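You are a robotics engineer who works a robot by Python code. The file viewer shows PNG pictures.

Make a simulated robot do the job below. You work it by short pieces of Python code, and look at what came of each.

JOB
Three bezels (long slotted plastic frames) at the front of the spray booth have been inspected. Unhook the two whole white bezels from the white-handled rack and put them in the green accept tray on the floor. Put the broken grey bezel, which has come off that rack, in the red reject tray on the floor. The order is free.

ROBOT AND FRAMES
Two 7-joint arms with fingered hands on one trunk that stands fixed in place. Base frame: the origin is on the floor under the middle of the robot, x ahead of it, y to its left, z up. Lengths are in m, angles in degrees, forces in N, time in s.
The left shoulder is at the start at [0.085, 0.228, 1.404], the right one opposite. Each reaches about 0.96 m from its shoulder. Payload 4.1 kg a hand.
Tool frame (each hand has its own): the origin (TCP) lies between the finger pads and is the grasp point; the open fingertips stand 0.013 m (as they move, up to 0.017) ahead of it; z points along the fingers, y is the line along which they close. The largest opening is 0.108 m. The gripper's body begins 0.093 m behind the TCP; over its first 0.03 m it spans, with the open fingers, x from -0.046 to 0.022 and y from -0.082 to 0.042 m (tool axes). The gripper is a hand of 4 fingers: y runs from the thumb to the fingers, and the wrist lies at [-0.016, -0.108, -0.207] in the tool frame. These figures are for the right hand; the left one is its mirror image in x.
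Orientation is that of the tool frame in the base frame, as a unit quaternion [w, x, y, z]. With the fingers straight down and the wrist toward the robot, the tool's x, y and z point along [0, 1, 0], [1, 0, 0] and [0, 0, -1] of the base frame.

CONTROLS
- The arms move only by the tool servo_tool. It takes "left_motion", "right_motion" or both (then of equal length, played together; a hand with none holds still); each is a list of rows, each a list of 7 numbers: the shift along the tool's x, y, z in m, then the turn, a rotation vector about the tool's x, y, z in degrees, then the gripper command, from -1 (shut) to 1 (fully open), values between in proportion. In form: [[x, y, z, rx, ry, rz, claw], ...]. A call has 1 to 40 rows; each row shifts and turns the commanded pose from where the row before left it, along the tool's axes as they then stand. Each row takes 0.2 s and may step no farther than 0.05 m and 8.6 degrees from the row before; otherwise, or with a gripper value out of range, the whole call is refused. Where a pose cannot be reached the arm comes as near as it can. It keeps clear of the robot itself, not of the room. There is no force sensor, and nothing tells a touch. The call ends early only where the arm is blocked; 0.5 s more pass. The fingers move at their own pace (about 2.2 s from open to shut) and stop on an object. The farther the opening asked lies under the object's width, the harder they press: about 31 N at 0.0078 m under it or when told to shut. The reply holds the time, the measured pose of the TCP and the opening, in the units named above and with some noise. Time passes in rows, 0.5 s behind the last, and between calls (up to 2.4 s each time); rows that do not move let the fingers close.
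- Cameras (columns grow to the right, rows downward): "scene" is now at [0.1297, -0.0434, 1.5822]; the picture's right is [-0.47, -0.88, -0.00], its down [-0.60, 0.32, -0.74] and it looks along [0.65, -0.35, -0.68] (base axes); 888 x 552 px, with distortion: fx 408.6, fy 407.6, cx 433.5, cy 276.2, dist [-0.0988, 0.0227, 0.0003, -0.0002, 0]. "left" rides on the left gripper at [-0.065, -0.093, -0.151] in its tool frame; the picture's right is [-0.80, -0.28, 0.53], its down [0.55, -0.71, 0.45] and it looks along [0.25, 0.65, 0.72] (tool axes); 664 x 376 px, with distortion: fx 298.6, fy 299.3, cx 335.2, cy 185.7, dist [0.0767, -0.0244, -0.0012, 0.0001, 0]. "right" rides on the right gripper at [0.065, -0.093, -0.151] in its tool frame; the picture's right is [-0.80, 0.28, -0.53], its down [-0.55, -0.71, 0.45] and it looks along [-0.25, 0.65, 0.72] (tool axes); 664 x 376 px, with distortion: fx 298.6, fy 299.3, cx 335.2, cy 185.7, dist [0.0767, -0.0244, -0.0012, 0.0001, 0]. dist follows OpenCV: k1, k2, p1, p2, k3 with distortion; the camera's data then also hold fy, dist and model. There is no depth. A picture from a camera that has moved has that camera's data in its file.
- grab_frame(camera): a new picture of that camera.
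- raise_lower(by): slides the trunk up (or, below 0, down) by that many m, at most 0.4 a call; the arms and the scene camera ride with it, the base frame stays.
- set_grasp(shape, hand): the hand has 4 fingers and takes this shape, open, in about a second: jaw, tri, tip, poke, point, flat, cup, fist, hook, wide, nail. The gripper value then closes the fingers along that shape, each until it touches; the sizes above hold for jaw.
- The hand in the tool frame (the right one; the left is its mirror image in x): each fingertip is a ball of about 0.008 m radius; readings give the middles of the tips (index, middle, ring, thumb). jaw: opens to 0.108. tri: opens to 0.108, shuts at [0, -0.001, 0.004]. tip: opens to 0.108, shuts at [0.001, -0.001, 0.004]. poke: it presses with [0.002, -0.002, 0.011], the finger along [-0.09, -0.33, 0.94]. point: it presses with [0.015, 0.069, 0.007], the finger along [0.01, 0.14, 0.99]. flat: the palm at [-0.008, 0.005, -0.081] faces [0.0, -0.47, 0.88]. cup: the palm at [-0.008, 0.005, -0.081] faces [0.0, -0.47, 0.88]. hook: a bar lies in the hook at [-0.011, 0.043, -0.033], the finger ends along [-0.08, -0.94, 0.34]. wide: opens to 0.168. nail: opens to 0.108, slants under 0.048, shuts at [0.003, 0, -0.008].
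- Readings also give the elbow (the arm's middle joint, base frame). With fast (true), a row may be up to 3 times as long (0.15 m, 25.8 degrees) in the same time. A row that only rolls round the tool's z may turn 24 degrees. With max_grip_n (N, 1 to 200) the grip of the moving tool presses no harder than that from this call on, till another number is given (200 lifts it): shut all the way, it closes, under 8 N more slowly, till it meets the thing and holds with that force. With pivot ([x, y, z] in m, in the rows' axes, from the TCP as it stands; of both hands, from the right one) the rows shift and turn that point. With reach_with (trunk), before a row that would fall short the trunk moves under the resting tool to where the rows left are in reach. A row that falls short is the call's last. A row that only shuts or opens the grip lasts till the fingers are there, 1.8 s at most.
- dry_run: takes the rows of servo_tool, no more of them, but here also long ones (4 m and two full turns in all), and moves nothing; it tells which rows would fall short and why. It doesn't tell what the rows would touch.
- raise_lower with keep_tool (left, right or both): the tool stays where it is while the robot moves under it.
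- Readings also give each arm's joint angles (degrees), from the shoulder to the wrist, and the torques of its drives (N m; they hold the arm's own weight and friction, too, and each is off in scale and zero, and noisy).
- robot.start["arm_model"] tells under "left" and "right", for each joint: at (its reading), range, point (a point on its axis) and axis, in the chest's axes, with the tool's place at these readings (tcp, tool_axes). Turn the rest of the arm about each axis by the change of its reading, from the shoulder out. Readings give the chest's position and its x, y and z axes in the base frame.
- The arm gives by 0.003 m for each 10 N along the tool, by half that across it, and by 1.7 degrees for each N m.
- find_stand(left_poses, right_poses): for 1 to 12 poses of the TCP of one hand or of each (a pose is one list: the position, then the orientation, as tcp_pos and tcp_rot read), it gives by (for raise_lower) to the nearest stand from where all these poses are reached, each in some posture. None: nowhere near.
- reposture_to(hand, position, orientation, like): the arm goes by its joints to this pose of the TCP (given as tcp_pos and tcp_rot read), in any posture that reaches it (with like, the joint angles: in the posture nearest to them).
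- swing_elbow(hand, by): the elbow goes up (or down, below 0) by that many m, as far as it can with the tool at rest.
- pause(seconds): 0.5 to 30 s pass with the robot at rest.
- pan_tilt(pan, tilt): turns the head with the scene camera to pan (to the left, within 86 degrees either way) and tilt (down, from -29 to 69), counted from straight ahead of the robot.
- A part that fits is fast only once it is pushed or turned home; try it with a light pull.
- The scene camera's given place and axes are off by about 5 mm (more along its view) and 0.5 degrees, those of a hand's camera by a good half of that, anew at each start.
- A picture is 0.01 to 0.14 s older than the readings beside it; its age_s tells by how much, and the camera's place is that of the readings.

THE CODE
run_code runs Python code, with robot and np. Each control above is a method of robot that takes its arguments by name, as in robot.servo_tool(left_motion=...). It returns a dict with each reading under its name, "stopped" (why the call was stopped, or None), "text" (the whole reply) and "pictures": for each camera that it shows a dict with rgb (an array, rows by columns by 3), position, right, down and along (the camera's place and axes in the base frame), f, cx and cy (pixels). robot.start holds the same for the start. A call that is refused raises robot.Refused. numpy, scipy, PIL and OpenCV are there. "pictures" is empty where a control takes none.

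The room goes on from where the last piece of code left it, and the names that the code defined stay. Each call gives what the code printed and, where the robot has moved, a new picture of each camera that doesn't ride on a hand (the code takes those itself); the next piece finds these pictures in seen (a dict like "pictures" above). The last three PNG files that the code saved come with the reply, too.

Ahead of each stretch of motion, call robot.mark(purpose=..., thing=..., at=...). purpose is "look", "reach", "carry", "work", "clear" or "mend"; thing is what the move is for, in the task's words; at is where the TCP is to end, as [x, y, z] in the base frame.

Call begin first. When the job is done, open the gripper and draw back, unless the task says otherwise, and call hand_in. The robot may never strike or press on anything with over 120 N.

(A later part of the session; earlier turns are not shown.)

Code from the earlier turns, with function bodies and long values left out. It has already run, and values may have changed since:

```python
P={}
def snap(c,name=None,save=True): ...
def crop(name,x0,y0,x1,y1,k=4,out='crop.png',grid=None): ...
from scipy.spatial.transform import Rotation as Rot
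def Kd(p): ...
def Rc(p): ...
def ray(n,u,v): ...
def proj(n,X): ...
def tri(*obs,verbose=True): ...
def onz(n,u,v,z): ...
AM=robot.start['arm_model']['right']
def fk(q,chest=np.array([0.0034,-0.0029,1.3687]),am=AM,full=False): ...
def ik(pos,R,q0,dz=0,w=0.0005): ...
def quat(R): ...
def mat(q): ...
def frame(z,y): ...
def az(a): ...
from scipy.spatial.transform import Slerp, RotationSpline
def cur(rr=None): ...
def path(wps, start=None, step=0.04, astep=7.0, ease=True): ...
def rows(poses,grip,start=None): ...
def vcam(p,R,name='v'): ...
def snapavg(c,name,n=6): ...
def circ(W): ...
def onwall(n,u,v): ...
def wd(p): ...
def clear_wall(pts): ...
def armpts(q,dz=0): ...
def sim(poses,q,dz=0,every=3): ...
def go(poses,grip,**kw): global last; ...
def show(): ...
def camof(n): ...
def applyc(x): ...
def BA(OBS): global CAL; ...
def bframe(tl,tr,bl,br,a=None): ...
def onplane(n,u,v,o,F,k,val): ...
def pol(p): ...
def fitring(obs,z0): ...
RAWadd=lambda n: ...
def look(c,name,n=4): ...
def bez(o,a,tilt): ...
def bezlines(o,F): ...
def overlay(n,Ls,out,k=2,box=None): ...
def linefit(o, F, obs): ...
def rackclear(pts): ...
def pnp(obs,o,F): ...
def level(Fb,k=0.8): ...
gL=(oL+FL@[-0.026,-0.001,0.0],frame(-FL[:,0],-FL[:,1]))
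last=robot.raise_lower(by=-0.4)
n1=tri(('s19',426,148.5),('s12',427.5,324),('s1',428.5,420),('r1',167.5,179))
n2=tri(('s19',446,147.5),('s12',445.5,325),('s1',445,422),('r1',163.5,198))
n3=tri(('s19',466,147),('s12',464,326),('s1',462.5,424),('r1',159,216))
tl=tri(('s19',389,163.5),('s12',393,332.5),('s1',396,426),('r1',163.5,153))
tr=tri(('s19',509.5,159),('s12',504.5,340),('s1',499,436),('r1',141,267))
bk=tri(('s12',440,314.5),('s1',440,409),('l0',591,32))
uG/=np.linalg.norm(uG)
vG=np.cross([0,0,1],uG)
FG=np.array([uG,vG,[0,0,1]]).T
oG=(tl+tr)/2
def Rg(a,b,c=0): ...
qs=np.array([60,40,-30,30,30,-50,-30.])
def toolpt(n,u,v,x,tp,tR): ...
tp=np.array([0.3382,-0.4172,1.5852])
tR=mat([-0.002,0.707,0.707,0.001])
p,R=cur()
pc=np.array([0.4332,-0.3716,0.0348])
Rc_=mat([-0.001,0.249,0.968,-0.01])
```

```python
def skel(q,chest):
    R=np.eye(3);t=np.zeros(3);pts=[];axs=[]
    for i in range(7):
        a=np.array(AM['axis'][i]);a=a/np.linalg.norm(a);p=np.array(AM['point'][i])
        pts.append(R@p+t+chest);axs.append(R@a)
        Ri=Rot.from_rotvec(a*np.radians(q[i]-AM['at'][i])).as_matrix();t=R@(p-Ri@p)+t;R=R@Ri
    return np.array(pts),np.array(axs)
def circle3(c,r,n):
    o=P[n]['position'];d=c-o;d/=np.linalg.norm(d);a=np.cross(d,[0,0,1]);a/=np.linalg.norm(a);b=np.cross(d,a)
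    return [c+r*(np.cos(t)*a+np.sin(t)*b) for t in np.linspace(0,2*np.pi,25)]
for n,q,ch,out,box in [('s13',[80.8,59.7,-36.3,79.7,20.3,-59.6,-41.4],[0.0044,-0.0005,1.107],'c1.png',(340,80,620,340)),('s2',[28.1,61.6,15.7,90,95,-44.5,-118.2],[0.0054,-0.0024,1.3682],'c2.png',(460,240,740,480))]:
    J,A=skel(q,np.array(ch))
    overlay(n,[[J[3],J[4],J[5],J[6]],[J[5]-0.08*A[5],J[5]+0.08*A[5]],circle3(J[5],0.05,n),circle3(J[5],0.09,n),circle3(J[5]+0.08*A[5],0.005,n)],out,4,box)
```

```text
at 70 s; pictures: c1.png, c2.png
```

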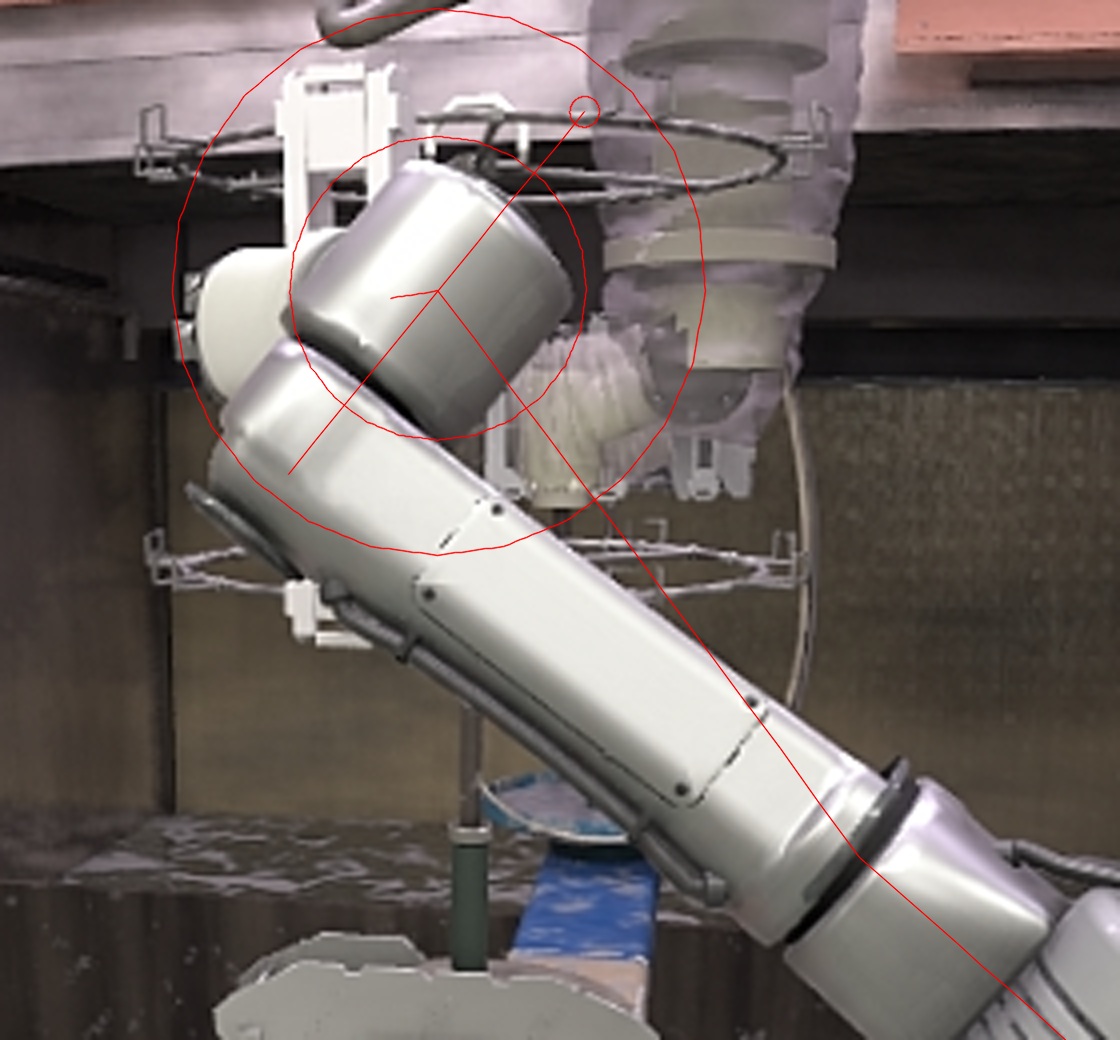

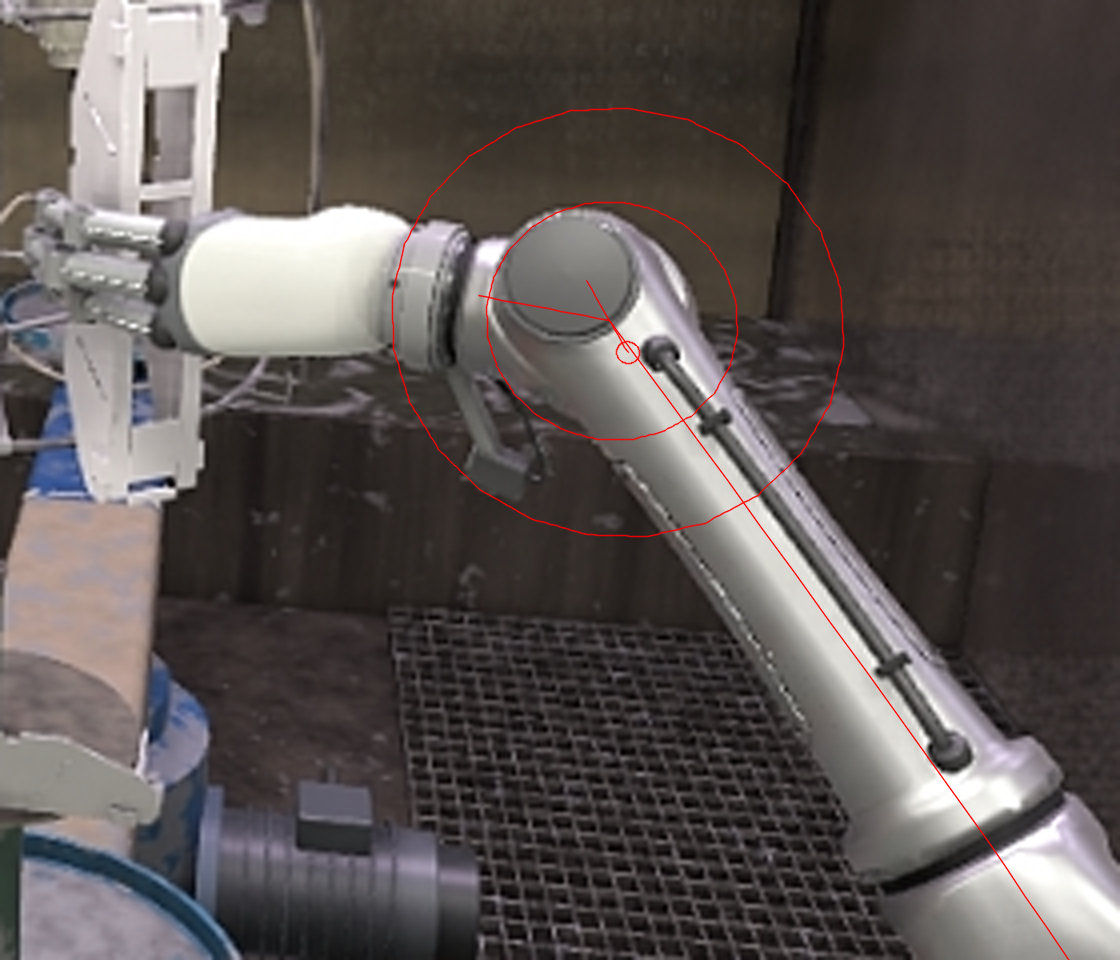

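```python
def handsph(w):
    ty=w/2+0.008;S=[]
    for x,dzz in((0.009,0),(-0.009,0),(-0.027,-0.003)):
        ch=[([x,ty,0.004+dzz],.0085),([x,ty+0.005,-0.014+dzz],.0095),([x,max(ty+0.008,0.025),-0.038+dzz],.0105),([x*1.15-0.002,0.036,-0.085],.013)]
        for (a,ra),(b,rb) in zip(ch[:-1],ch[1:]):
            for t in np.linspace(0,1,4): S.append([*(np.array(a)*(1-t)+np.array(b)*t),ra*(1-t)+rb*t])
    ch=[([-0.004,-ty,0.003],.01),([-0.003,-ty-0.006,-0.019],.012),([0,-0.046,-0.054],.014),([0,-0.028,-0.10],.02)]
    for (a,ra),(b,rb) in zip(ch[:-1],ch[1:]):
        for t in np.linspace(0,1,4): S.append([*(np.array(a)*(1-t)+np.array(b)*t),ra*(1-t)+rb*t])
    for x in(-0.028,0.0):
        for t in np.linspace(0,1,4): S.append([x,0.02-0.07*t,-0.095-0.05*t,0.024])
    S+=[[-0.016,-0.07,-0.157,0.037],[0.065,-0.093,-0.151,0.022]]
    return np.array(S)
PC=np.array([0.9455,-0.629])
def spheres(p,R,w,q,dz):
    S=handsph(w);S=np.c_[p+S[:,:3]@R.T,S[:,3]]
    J,A=skel(q,np.array([0.0034,-0.0029,1.3687+dz]))
    e=[[*J[5],0.05]]+[[*((J[5]-0.065*A[5])*(1-t)+J[4]*t),0.04] for t in np.linspace(0,1,5)]
    return np.vstack([S,e])
def clr(S):
    d=np.linalg.norm(S[:,:2]-PC,axis=1)
    pole=(d-0.0125-S[:,3]).min()
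    ring=(np.hypot(np.maximum(d-0.208,0),np.maximum(np.maximum(1.283-S[:,2],S[:,2]-1.31),0))-S[:,3]).min()
    disc=(np.hypot(np.maximum(d-0.108,0),np.maximum(S[:,2]-1.006,0))-S[:,3]).min()
    return np.round([pole,ring,disc],3)
dzG=-0.26
qs=np.array([70,30,-30,40,30,-30,-30.])
for nm,uv,w,a,b,up in [('A',(-0.05,0.025,1.038),0.074,20,30,0.054),('A',(-0.055,0.025,1.038),0.074,20,35,0.054),('A',(-0.05,0.025,1.038),0.074,24,28,0.054),('A',(-0.055,0.025,1.038),0.074,24,32,0.054),('B',(-0.005,0.0,1.04),0.03,15,20,0.04),('B',(-0.005,0.0,1.04),0.03,20,20,0.04),('B',(-0.005,0.0,1.04),0.03,15,30,0.04)]:
    R=Rg(a,b);out=[]
    for h in(0,up):
        T=oG+FG@uv+[0,0,h];q,e,ea=ik(T,R,qs,dzG);out.append((q.round(0).tolist(),round(e,4),clr(spheres(T,R,w,q,dzG)).tolist()))
    fs=robot.find_stand(right_poses=[[*map(float,oG+FG@uv+[0,0,h]),*quat(R)] for h in(0,up)])
    print(nm,uv,a,b,out,'\n   ',fs['text'])
```

```text
A (-0.05, 0.025, 1.038) 20 30 [([73.0, 37.0, -7.0, 27.0, 19.0, -42.0, 43.0], np.float64(0.0), [0.0, 0.073, 0.004]), ([81.0, 38.0, -12.0, 21.0, 24.0, -43.0, 42.0], np.float64(0.0), [0.0, 0.02, 0.057])] 
    by: None
A (-0.055, 0.025, 1.038) 20 35 [([72.0, 37.0, -3.0, 29.0, 22.0, -40.0, 41.0], np.float64(0.0), [0.001, 0.083, 0.006]), ([78.0, 39.0, -7.0, 24.0, 25.0, -42.0, 40.0], np.float64(0.0), [0.001, 0.03, 0.057])] 
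    by: None
A (-0.05, 0.025, 1.038) 24 28 [([70.0, 36.0, -4.0, 32.0, 11.0, -42.0, 45.0], np.float64(0.0), [0.003, 0.082, 0.001]), ([76.0, 38.0, -8.0, 30.0, 15.0, -44.0, 44.0], np.float64(0.0), [0.003, 0.03, 0.054])] 
    by: None
A (-0.055, 0.025, 1.038) 24 32 [([69.0, 35.0, -1.0, 33.0, 14.0, -40.0, 43.0], np.float64(0.0), [0.005, 0.089, 0.003]), ([75.0, 37.0, -5.0, 31.0, 17.0, -43.0, 43.0], np.float64(0.0), [0.005, 0.036, 0.054])] 
    by: None
B (-0.005, 0.0, 1.04) 15 20 [([68.0, 38.0, -4.0, 42.0, 13.0, -62.0, 43.0], np.float64(0.0), [0.038, 0.047, 0.014]), ([73.0, 40.0, -6.0, 39.0, 15.0, -63.0, 43.0], np.float64(0.0), [0.038, 0.013, 0.054])] 
    by: None
B (-0.005, 0.0, 1.04) 20 20 [([64.0, 37.0, -0.0, 48.0, 7.0, -60.0, 43.0], np.float64(0.0), [0.039, 0.065, 0.012]), ([68.0, 38.0, -2.0, 46.0, 9.0, -62.0, 43.0], np.float64(0.0), [0.039, 0.032, 0.052])] 
    by: None
B (-0.005, 0.0, 1.04) 15 30 [([64.0, 38.0, 4.0, 47.0, 17.0, -59.0, 41.0], np.float64(0.0), [0.037, 0.066, 0.014]), ([68.0, 40.0, 2.0, 46.0, 18.0, -61.0, 41.0], np.float64(0.0), [0.037, 0.031, 0.054])] 
    by: None
at 70 s; pictures: scene
```

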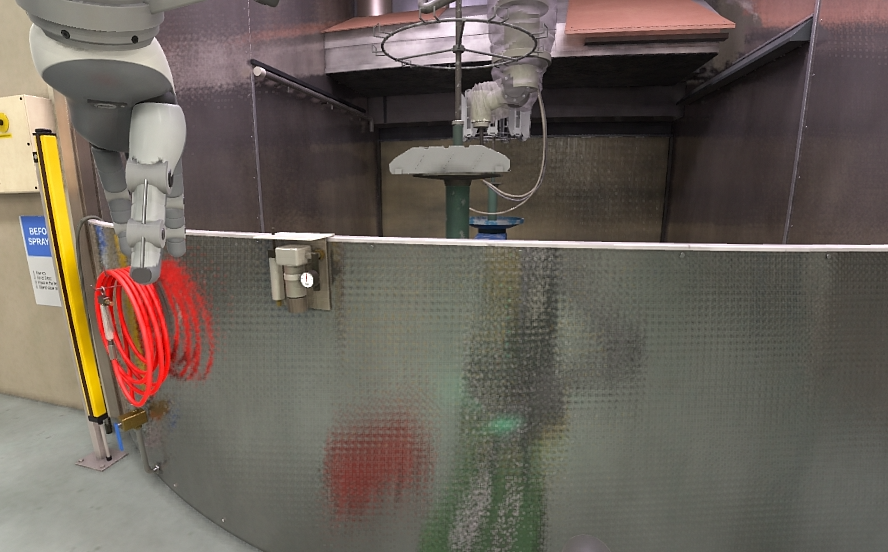

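```python
def fsd(T,R): return robot.find_stand(right_poses=[[*map(float,T),*quat(R)]])['text'].strip()
print('L grasp',fsd(*gL))
for a,b in [(20,20),(25,25),(30,30),(35,30),(45,30)]:
    R=Rg(a,b);print(a,b,[fsd(oG+FG@[u,v,1.04],R) for u,v in [(0,0),(0.03,0),(0,-0.05),(0,-0.1)]])
```

```text
L grasp by: 0.6
20 20 ['by: None', 'by: 0.4', 'by: 0.4', 'by: 0.4']
25 25 ['by: 0.4', 'by: 0.4', 'by: 0.4', 'by: 0.4']
30 30 ['by: 0.4', 'by: 0.4', 'by: 0.4', 'by: 0.4']
35 30 ['by: 0.4', 'by: 0.4', 'by: 0.4', 'by: 0.3']
45 30 ['by: 0.3', 'by: 0.3', 'by: 0.3', 'by: 0.3']
at 70 s; pictures: scene
```

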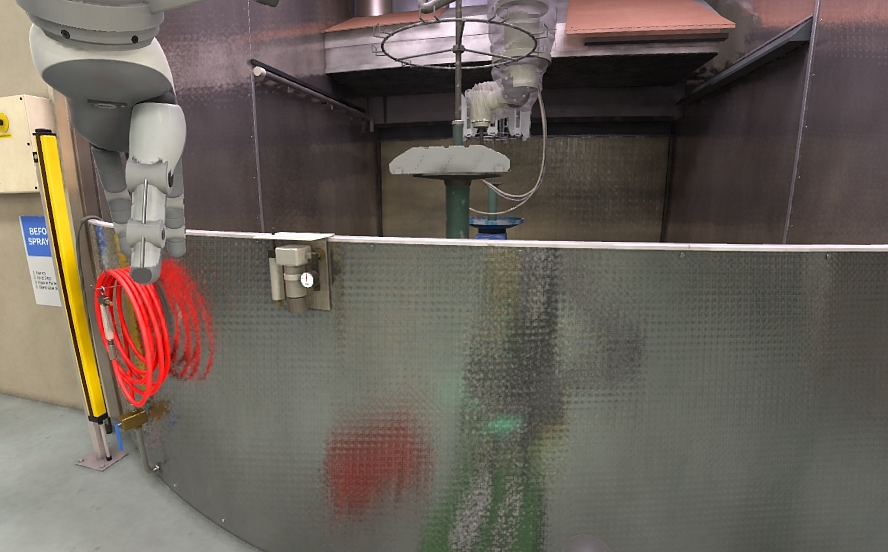

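```python
robot.mark(purpose='reach',thing='broken grey bezel',at=[float(x) for x in oG+FG@[0,0,1.04]])
last=robot.raise_lower(by=0.4);print(last['stopped']);show()
dz=last['chest position'][2]-1.3687
p,R=cur()
def planG(a,b,uT=-0.005,vT=0.0,zT=1.04):
    Rt=Rg(a,b);s=Slerp([0,1],Rot.from_matrix([R,Rt]))
    pre=(oG+FG@[uT,-0.07,1.10],Rt)
    ps=path([(np.array([0.56,-0.31,0.90]),s(0.35).as_matrix()),(np.array([0.70,-0.40,1.075]),s(0.75).as_matrix()),pre],step=0.046)
    ps2=path([(oG+FG@[uT,vT,1.088],Rt),(oG+FG@[uT,vT,zT],Rt)],start=pre,step=0.02)
    return ps,ps2
for a,b in [(15,20),(15,30),(20,20),(20,28),(25,25)]:
    ps,ps2=planG(a,b);print(a,b,len(ps),len(ps2),robot.dry_run(right_motion=rows(ps+ps2,0))['text'].split('right fingertips')[0])
```

```text
None
time_s 75.5
right_tcp_pos [0.4339, -0.3745, 0.6336]
right_tcp_rot [-0.001, 0.25, 0.968, -0.011]
right_gripper_width 0.0801
right_joint angles [-5.0, 61.6, -18.4, 118.7, 73.9, -54.3, -36.1]
right_joint torques [7.58, 15.48, 8.32, 6.13, -0.72, 0.46, 0.01]
right_elbow [0.0726, -0.5712, 0.9155]
chest position [0.0027, -0.003, 1.1052]
trunk travel left (down, up) [-0.615, 0.325]
15 20 18 8 every row is in reach

15 30 18 8 every row is in reach

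20 20 18 8 every row is in reach

20 28 18 8 every row is in reach

25 25 18 8 every row is in reach
at 76 s; pictures: scene
```

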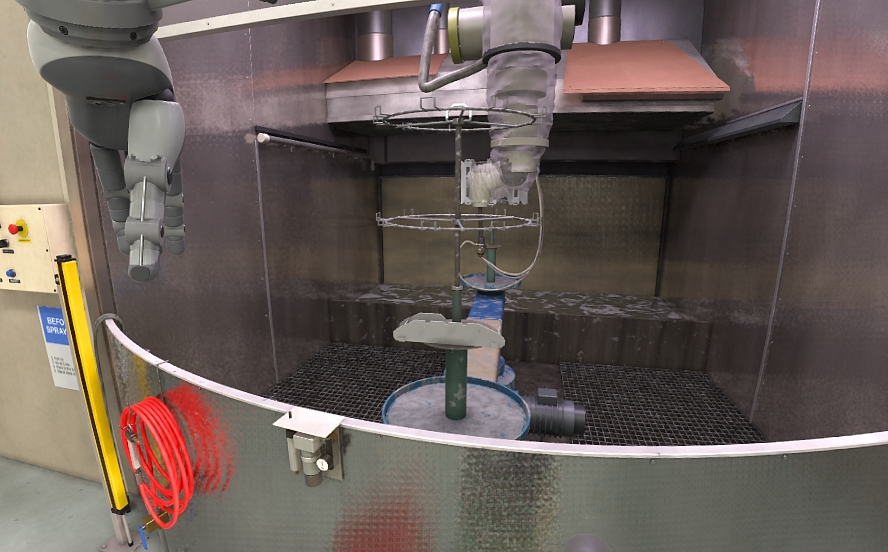

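```python
def Rg(a,b,c=0):
    return Rot.from_rotvec(np.radians(b)*vG).as_matrix()@Rot.from_rotvec(np.radians(a)*uG).as_matrix()@frame([0,0,-1],vG)
Rt=Rg(17,27);print(FG.T@Rt)
s=Slerp([0,1],Rot.from_matrix([R,Rt]))
uT=-0.012
above=(oG+FG@[uT,0.0,1.092],Rt)
ps=path([(np.array([0.54,-0.32,0.92]),s(0.35).as_matrix()),(np.array([0.70,-0.40,1.085]),s(0.75).as_matrix()),(oG+FG@[uT,-0.06,1.10],Rt),above],step=0.046)
g=np.clip(np.linspace(0.5,-0.8,len(ps)),-0.41,1)
q=np.array(last['right_joint angles'])
for (a,b),gi in zip(ps,g):
    q,e,ea=ik(a,b,q,dz,w=0.002);S=spheres(a,b,(gi+1)*0.054,q,dz)
    cw=min(clear_wall(S[i:i+1,:3])[0]-S[i,3] for i in range(len(S)))
    G=(S[:,:3]-oG)@FG;cg=(np.hypot(np.hypot(np.maximum(np.abs(G[:,0])-0.135,0),np.maximum(np.abs(G[:,1]-0.025)-0.027,0)),np.maximum(np.abs(G[:,2]-1.035)-0.029,0))-S[:,3]).min()
    print(a.round(3),q.round(0),round(e,4),clr(S),round(cw,3),round(cg,3),np.round(clear_wall(armpts(q,dz))[0],3))
print(robot.dry_run(right_motion=rows(ps+[(oG+FG@[uT,0,1.041],Rt)],0))['text'])
```

```text
[[-0.891   0.1327 -0.4342]
 [-0.      0.9563  0.2924]
 [ 0.454   0.2605 -0.8521]]
[ 0.439 -0.367  0.655] [ -5.  62. -17. 121.  73. -55. -32.] 0.0 [0.505 0.506 0.41 ] 0.157 0.414 0.207
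[ 0.45  -0.354  0.697] [ -5.  62. -14. 126.  71. -56. -22.] 0.0 [0.501 0.48  0.405] 0.165 0.409 0.215
[ 0.462 -0.343  0.74 ] [ -4.  63. -10. 130.  69. -58. -12.] 0.0 [0.494 0.454 0.399] 0.176 0.406 0.22
[ 0.476 -0.334  0.783] [ -2.  63.  -8. 133.  67. -60.  -2.] 0.0 [0.486 0.43  0.391] 0.179 0.405 0.225
[ 0.493 -0.327  0.825] [  1.  63.  -5. 135.  65. -63.   7.] 0.0 [0.476 0.406 0.38 ] 0.172 0.4 0.224
[ 0.511 -0.322  0.867] [  6.  63.  -4. 137.  63. -66.  17.] 0.0 [0.463 0.384 0.367] 0.168 0.382 0.215
[ 0.533 -0.32   0.907] [ 11.  63.  -3. 137.  61. -70.  26.] 0.0 [0.446 0.362 0.35 ] 0.156 0.366 0.202
[ 0.553 -0.321  0.942] [ 16.  63.  -3. 136.  59. -73.  34.] 0.0 [0.428 0.335 0.334] 0.147 0.35 0.193
[ 0.574 -0.328  0.974] [ 21.  63.  -3. 134.  57. -76.  41.] 0.0 [0.408 0.299 0.315] 0.144 0.33 0.186
[ 0.597 -0.338  1.006] [ 26.  63.  -4. 132.  54. -79.  47.] 0.0 [0.386 0.263 0.293] 0.147 0.308 0.184
[ 0.621 -0.352  1.035] [ 31.  63.  -5. 128.  52. -82.  52.] 0.0 [0.36  0.227 0.271] 0.156 0.285 0.185
[ 0.648 -0.368  1.059] [ 35.  62.  -6. 124.  49. -84.  56.] 0.0 [0.333 0.193 0.247] 0.168 0.258 0.189
[ 0.675 -0.385  1.077] [ 40.  61.  -9. 119.  45. -86.  59.] 0.0 [0.304 0.162 0.223] 0.178 0.231 0.194
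[ 0.705 -0.403  1.086] [ 43.  59. -11. 113.  40. -86.  62.] 0.0 [0.274 0.136 0.196] 0.179 0.202 0.197
[ 0.742 -0.425  1.092] [ 47.  57. -14. 105.  36. -85.  65.] 0.0 [0.235 0.106 0.163] 0.181 0.164 0.202
[ 0.78  -0.451  1.096] [ 51.  55. -16.  95.  31. -82.  67.] 0.0 [0.193 0.081 0.128] 0.185 0.123 0.208
[ 0.817 -0.478  1.099] [ 56.  53. -18.  84.  28. -79.  69.] 0.0 [0.15  0.068 0.1  ] 0.194 0.082 0.221
[ 0.853 -0.506  1.1  ] [ 61.  50. -21.  72.  24. -75.  71.] 0.0 [0.107 0.057 0.081] 0.205 0.043 0.241
[ 0.886 -0.538  1.096] [ 67.  49. -24.  57.  25. -67.  67.] 0.0 [0.061 0.035 0.073] 0.21 0.017 0.25
[ 0.901 -0.554  1.092] [ 71.  47. -25.  47.  27. -61.  64.] 0.0 [0.039 0.021 0.065] 0.216 0.013 0.256
every row is in reach
right fingertips at the last pose, as now bent (base frame): [[0.935, -0.585, 1.055], [0.924, -0.596, 1.046], [0.911, -0.608, 1.042], [0.87, -0.52, 1.025]]
at 76 s; pictures: scene
```

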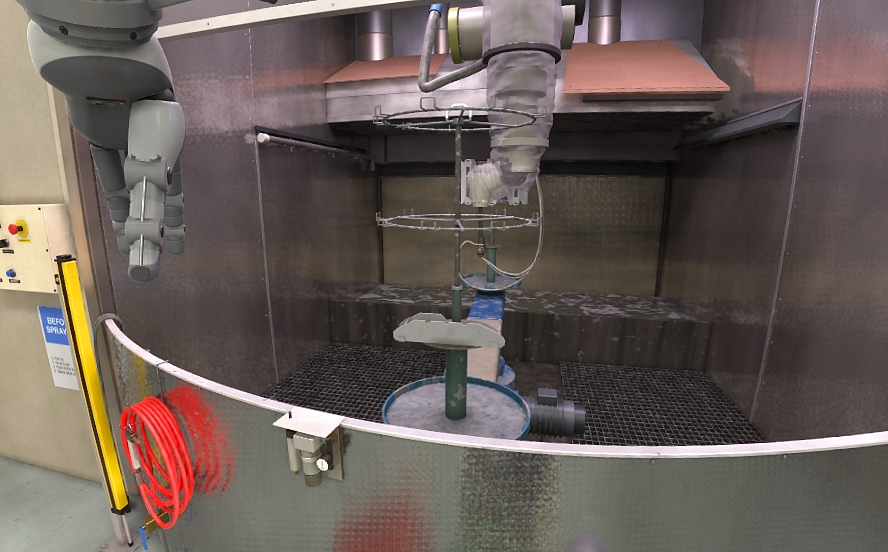

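```python
stop=(oG+FG@[uT,-0.03,1.095],Rt)
ps=path([(np.array([0.54,-0.32,0.92]),s(0.35).as_matrix()),(np.array([0.70,-0.40,1.085]),s(0.75).as_matrix()),(oG+FG@[uT,-0.07,1.098],Rt),stop],step=0.046)
g=np.clip(np.linspace(0.5,-0.8,len(ps)),-0.41,1)
go(ps,g)
print(last['right_fingertips'])
look('right','r20');look('scene','s20')
def greylines():
    prof=[(-0.13,1.006),(-0.1336,1.029),(-0.078,1.063),(0.076,1.063),(0.1336,1.031),(0.13,1.006),(-0.13,1.006)]
    far=[(-0.13,1.006),(-0.1336,1.029),(-0.078,1.063),(-0.028,1.063),(0.013,1.01),(0.13,1.01)]
    return [[oG+FG@[u,0,z] for u,z in prof],[oG+FG@[u,0.05,z] for u,z in far],[[*PC,1.006],[*PC,1.2]]]
overlay('r20',greylines(),'c1.png')
overlay('s20',greylines(),'c2.png',4,(360,190,620,390))
q=np.array(last['right_joint angles']);p,R=cur()
for T in [p,oG+FG@[uT,0,1.088],oG+FG@[uT,0,1.041]]:
    q,e,ea=ik(T,Rt,q,dz,w=0.002);print(q.round(0),clr(spheres(T,Rt,0.032,q,dz)))
```

```text
time_s 80.6
right_tcp_pos [0.8805, -0.5345, 1.0958]
right_tcp_rot [0.047, 0.902, 0.333, 0.269]
right_gripper_width 0.0323
right_joint angles [65.0, 48.8, -21.5, 61.0, 23.5, -69.0, 67.7]
right_joint torques [26.29, 13.01, 5.63, 5.92, -1.59, 0.9, 0.01]
right_elbow [0.4033, -0.4529, 1.0713]
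chest position [0.0044, -0.0014, 1.1095]
trunk travel left (down, up) [-0.615, 0.325]
err [ 0.0005 -0.0017  0.0008] 0.33
[[0.0077, 0.0229, 0.0037], [-0.0101, 0.0239, 0.0041], [-0.0272, 0.024, 0.0006], [-0.0021, -0.0237, 0.0038]]
[ 66.  48. -22.  59.  24. -68.  67.] [0.067 0.04  0.074]
[ 70.  47. -24.  47.  26. -61.  63.] [0.039 0.024 0.061]
[ 65.  46. -24.  50.  24. -59.  66.] [0.039 0.063 0.014]
at 81 s; pictures: scene, c1.png, c2.png
```

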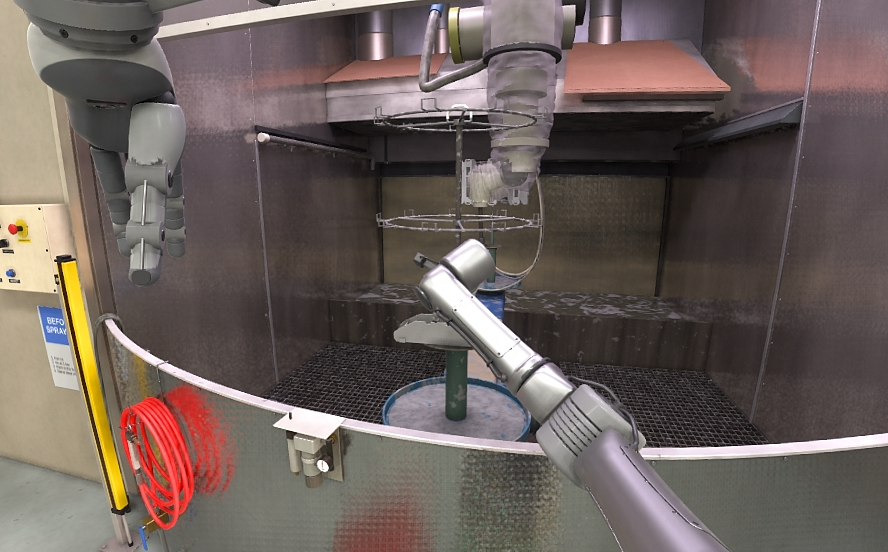

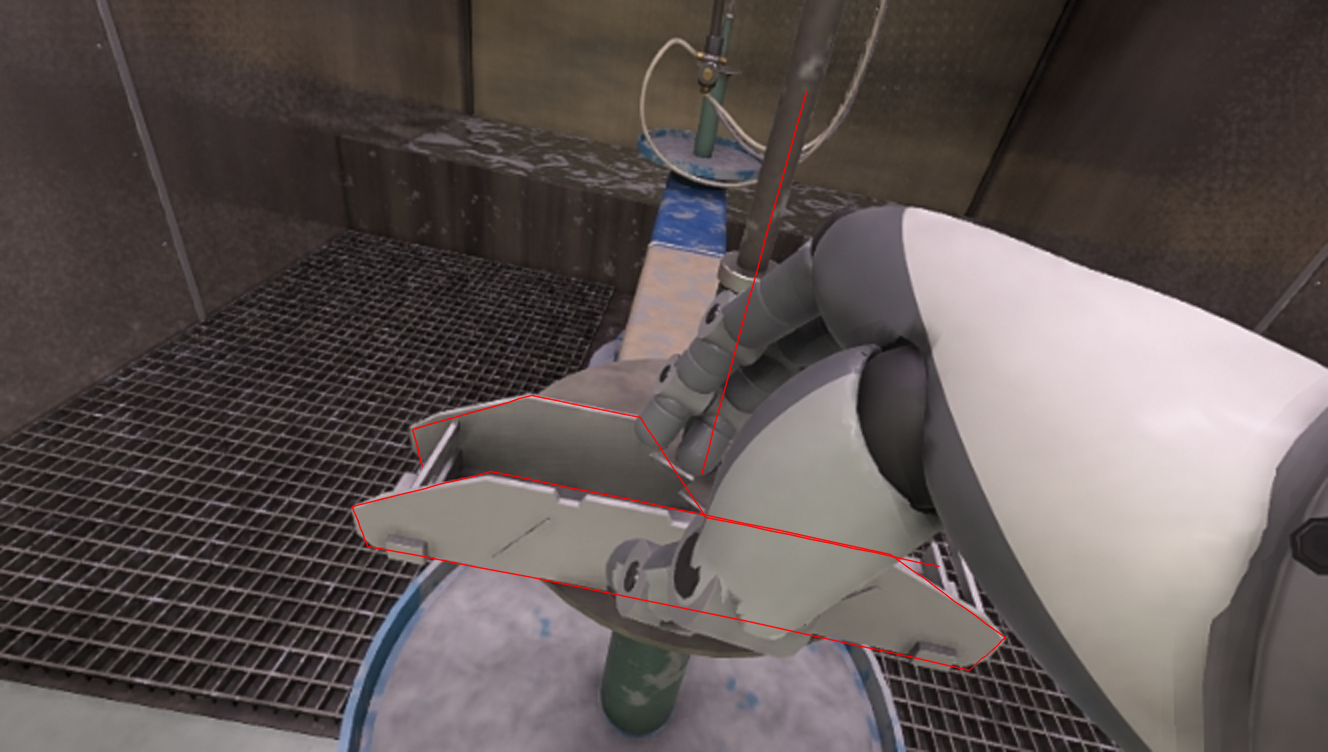

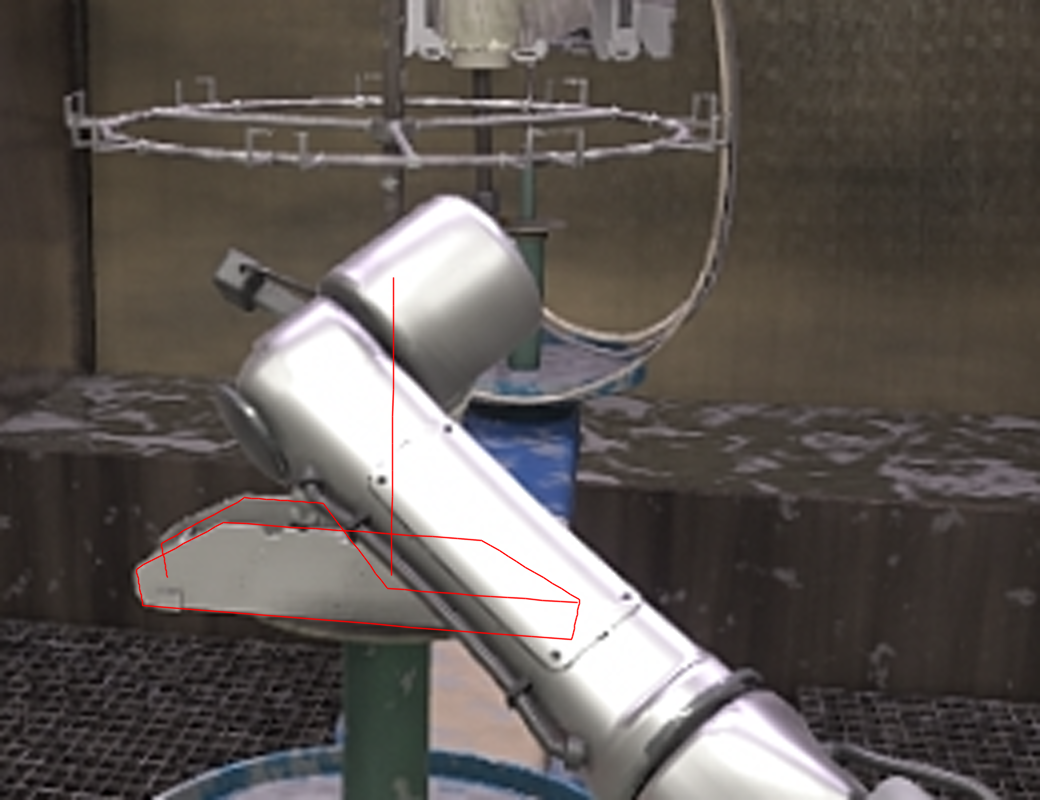

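```python
gG=oG+FG@[uT,0.001,1.039]
ps=[(oG+FG@[uT,-0.014,1.091],Rt),(oG+FG@[uT,-0.002,1.080],Rt),(oG+FG@[uT,0.001,1.063],Rt),(oG+FG@[uT,0.001,1.048],Rt),(gG,Rt)]
go(ps,-0.41)
p,R=cur();print(FG.T@(p-oG),[(FG.T@(p+R@t-oG)).round(4) for t in np.array(last['right_fingertips'])])
look('right','r21')
overlay('r21',greylines(),'c1.png')
```

```text
time_s 82.8
right_tcp_pos [0.902, -0.5535, 1.0393]
right_tcp_rot [0.044, 0.902, 0.336, 0.267]
right_gripper_width 0.0323
right_joint angles [64.0, 46.3, -22.4, 51.8, 23.2, -59.8, 66.0]
right_joint torques [27.65, 13.47, 4.72, 6.04, -1.51, 0.95, -0.09]
right_elbow [0.4085, -0.4403, 1.0566]
chest position [0.0045, -0.0014, 1.1095]
trunk travel left (down, up) [-0.615, 0.325]
err [0.0001 0.0013 0.0003] 0.22
[-0.013   0.0002  1.0393] [array([-0.0185,  0.0231,  1.0456]), array([-0.0027,  0.0242,  1.0374]), array([0.0141, 0.0234, 1.0327]), array([-0.0159, -0.0214,  1.029 ])]
at 83 s; pictures: scene, c1.png
```

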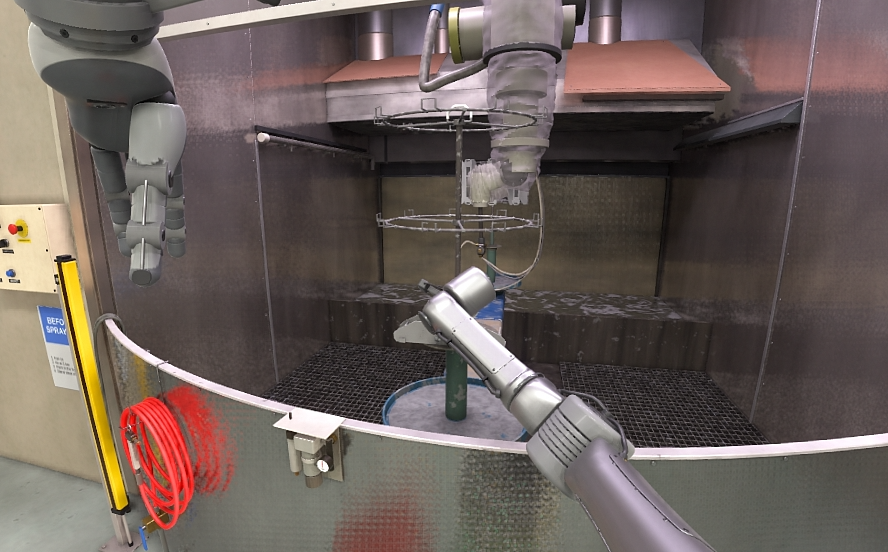

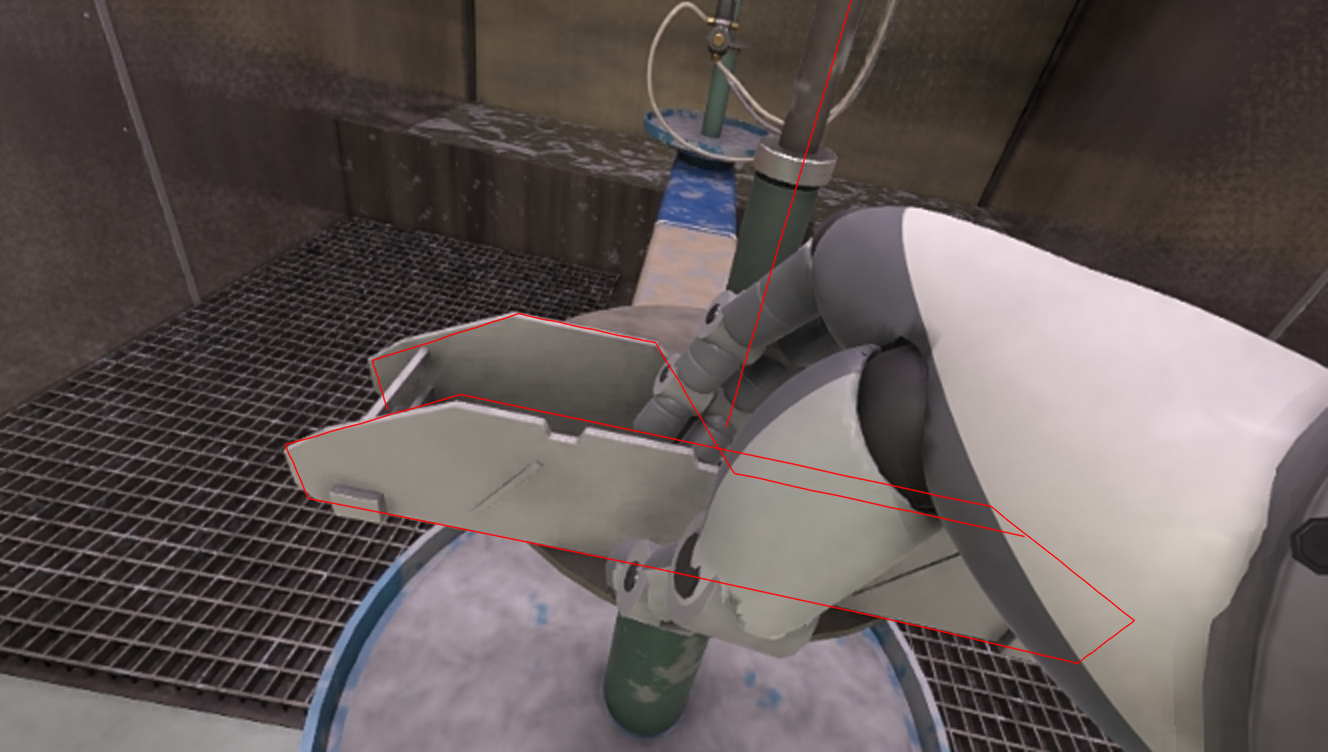

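```python
last=robot.servo_tool(right_motion=[[0,0,0,0,0,0,-1]],max_grip_n=30)
show();print(last['stopped'],last['right_fingertips'])
look('right','r22')
overlay('r22',greylines(),'c1.png')
```

```text
time_s 84.9
right_tcp_pos [0.9022, -0.5537, 1.0392]
right_tcp_rot [0.044, 0.902, 0.336, 0.267]
right_gripper_width 0.0001
right_joint angles [64.1, 46.3, -22.4, 51.8, 23.2, -59.8, 66.0]
right_joint torques [27.94, 13.31, 4.94, 6.45, -1.63, 1.02, 0.02]
right_elbow [0.4085, -0.4403, 1.0566]
chest position [0.0046, -0.0015, 1.1095]
trunk travel left (down, up) [-0.615, 0.325]
None [[0.0093, 0.0048, 0.0034], [-0.0148, 0.0024, 0.0033], [-0.0284, 0.0009, 0.0006], [0.0015, -0.008, 0.0022]]
at 85 s; pictures: scene, c1.png
```

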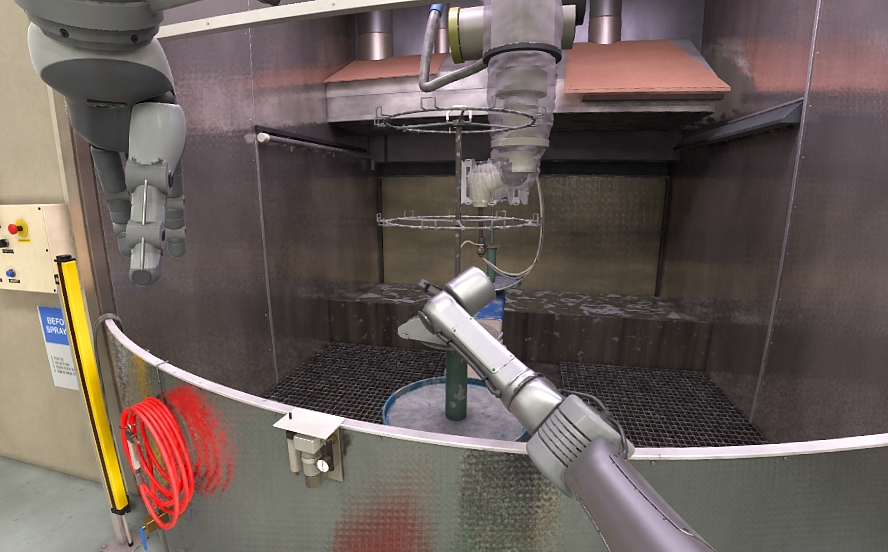

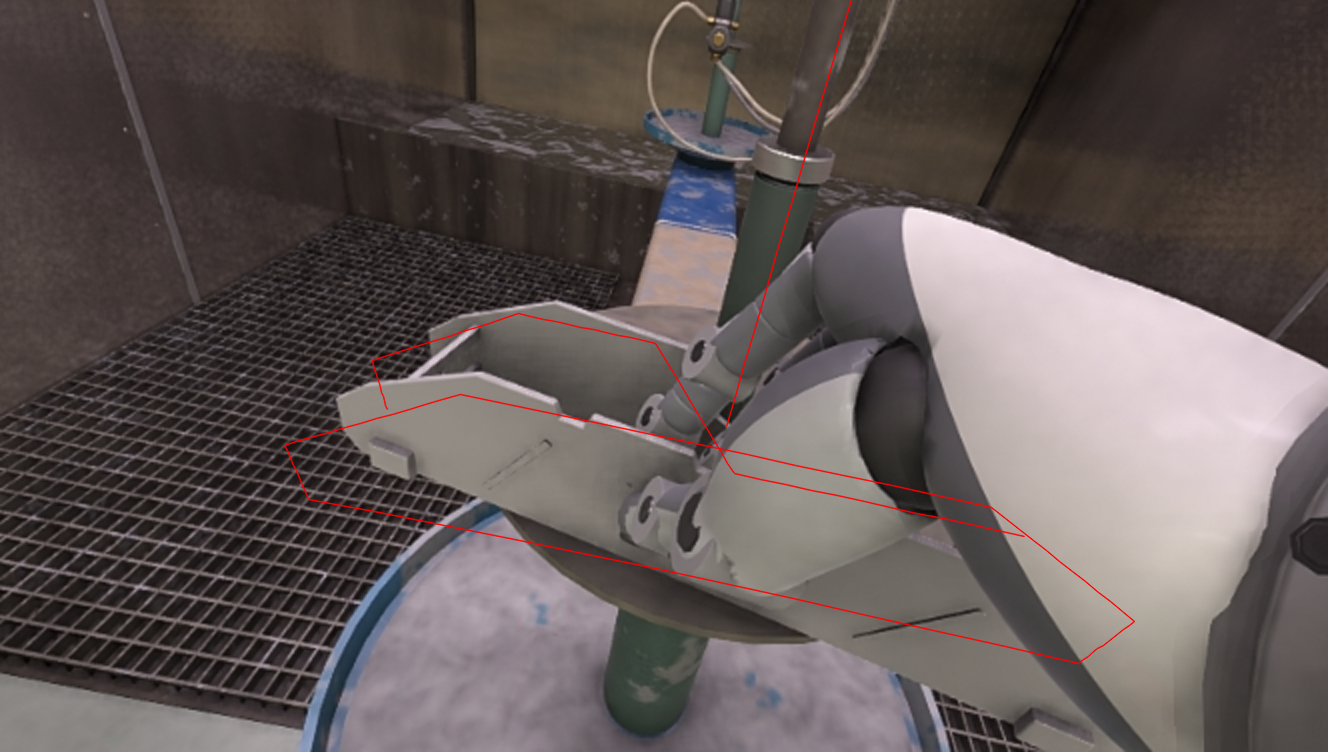

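```python
p22,R22=cur()
robot.mark(purpose='carry',thing='broken grey bezel to the red reject tray',at=[0.64,0.11,0.04])
go([(p22+[0,0,z],R22) for z in (0.005,0.012,0.02)],-1)
print(last['right_fingertips'])
look('right','r23');look('scene','s23')
overlay('r23',greylines(),'c1.png')
crop('r22',160,140,360,290,6,'c2.png',grid=10)
crop('r23',160,140,360,290,6,'c3.png',grid=10)
```

```text
time_s 86.3
right_tcp_pos [0.9, -0.553, 1.059]
right_tcp_rot [0.044, 0.902, 0.336, 0.267]
right_gripper_width 0.0001
right_joint angles [65.6, 47.3, -23.2, 52.2, 24.5, -61.3, 65.7]
right_joint torques [28.09, 12.31, 5.03, 6.33, -1.57, 1.02, -0.06]
right_elbow [0.4062, -0.4407, 1.0699]
chest position [0.0056, -0.002, 1.1109]
trunk travel left (down, up) [-0.615, 0.325]
err [-0.0022  0.0007 -0.0002] 0.0
[[0.0081, 0.0054, 0.004], [-0.0071, 0.0027, 0.0041], [-0.0284, 0.0009, 0.0006], [0.0015, -0.008, 0.0022]]
at 86 s; pictures: scene, c1.png, c2.png, c3.png
```

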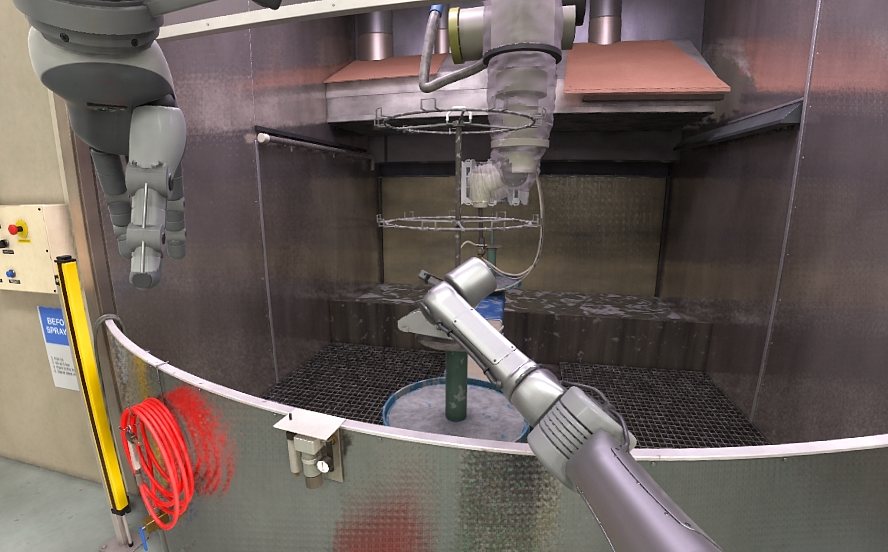

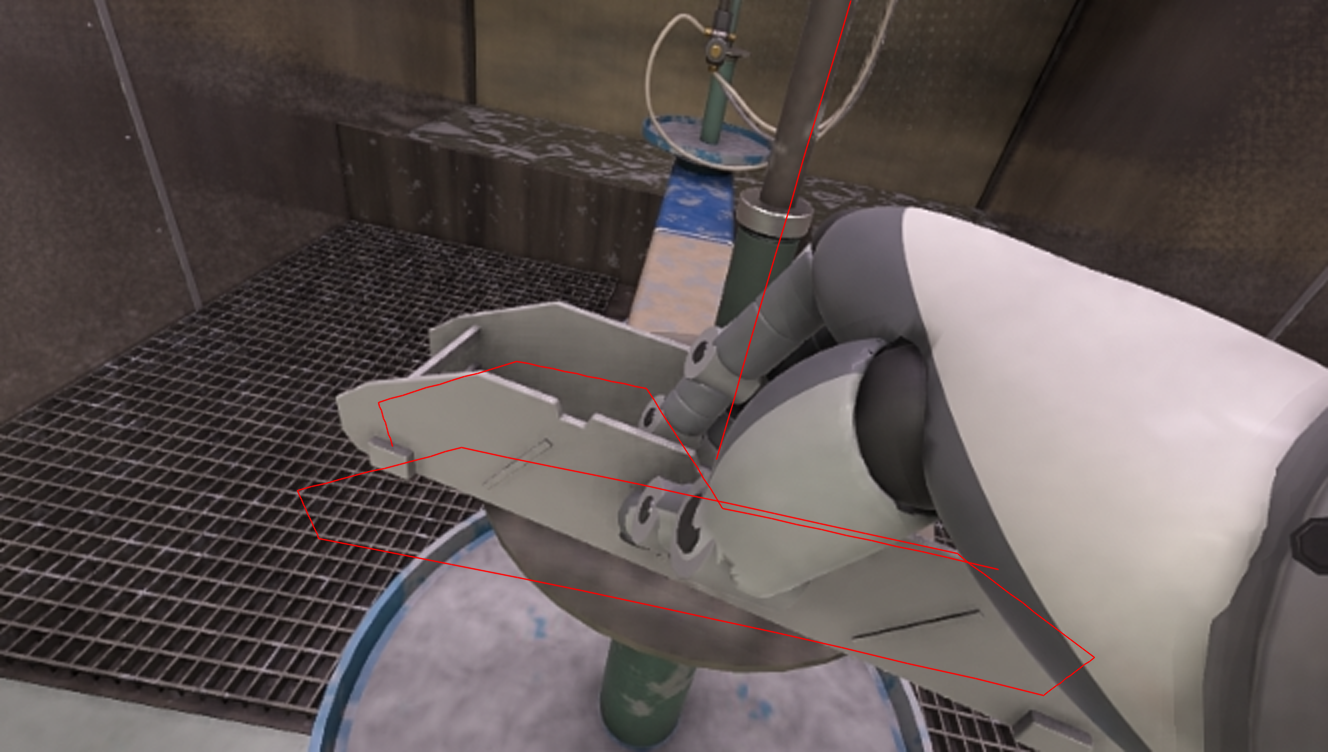

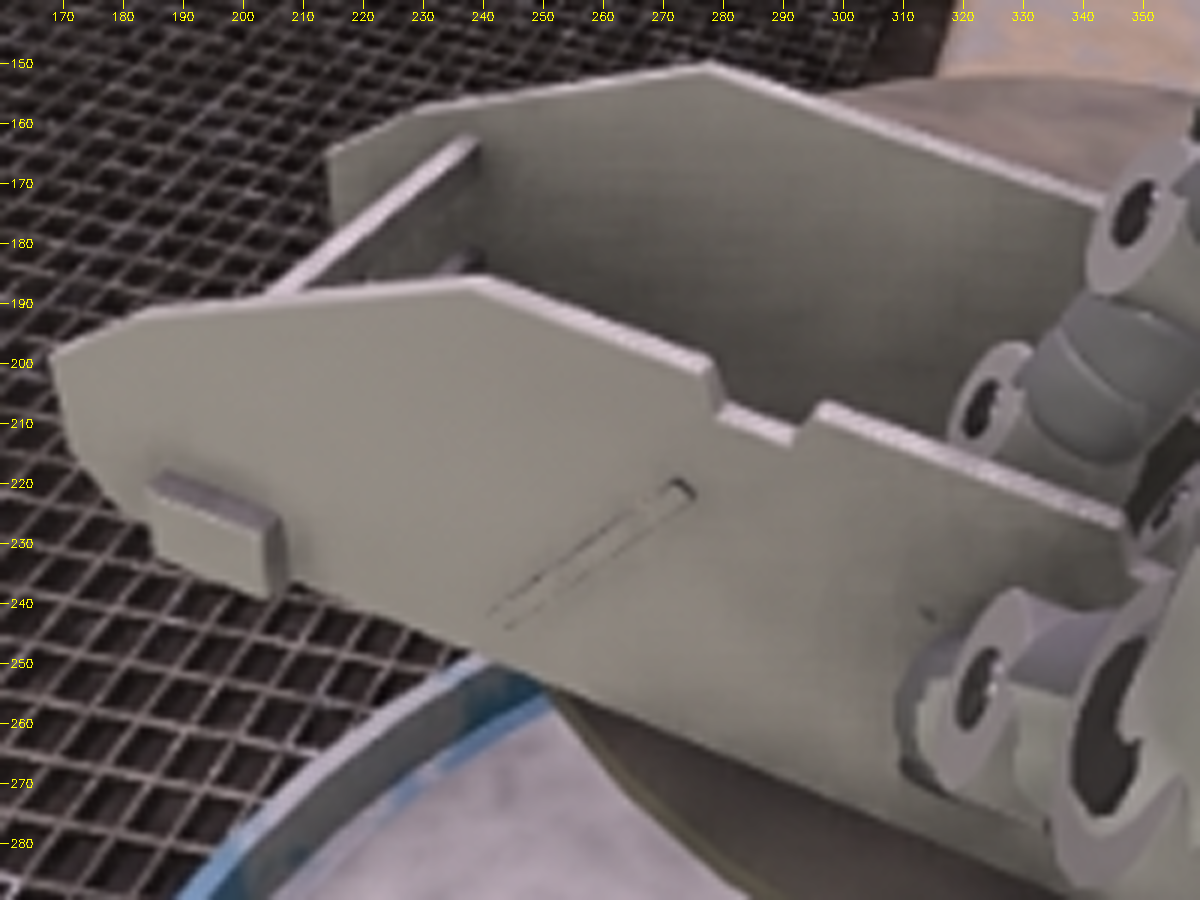

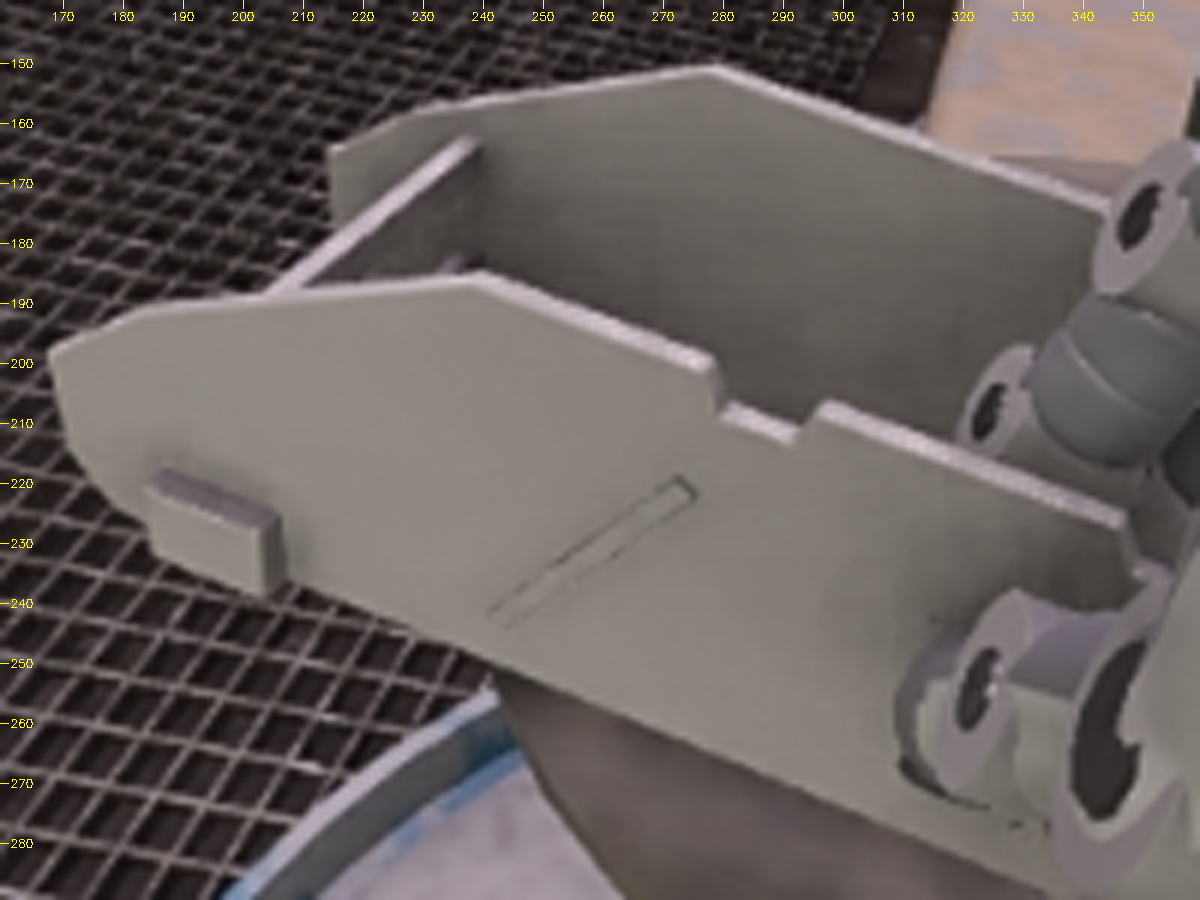

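```python
crop('r21',135,145,335,295,6,'c1.png',grid=10)
crop('r23',400,250,580,376,6,'c2.png',grid=10)
crop('r20',400,250,520,350,8,'c3.png',grid=10)
```

```text
at 86 s; pictures: c1.png, c2.png, c3.png
```

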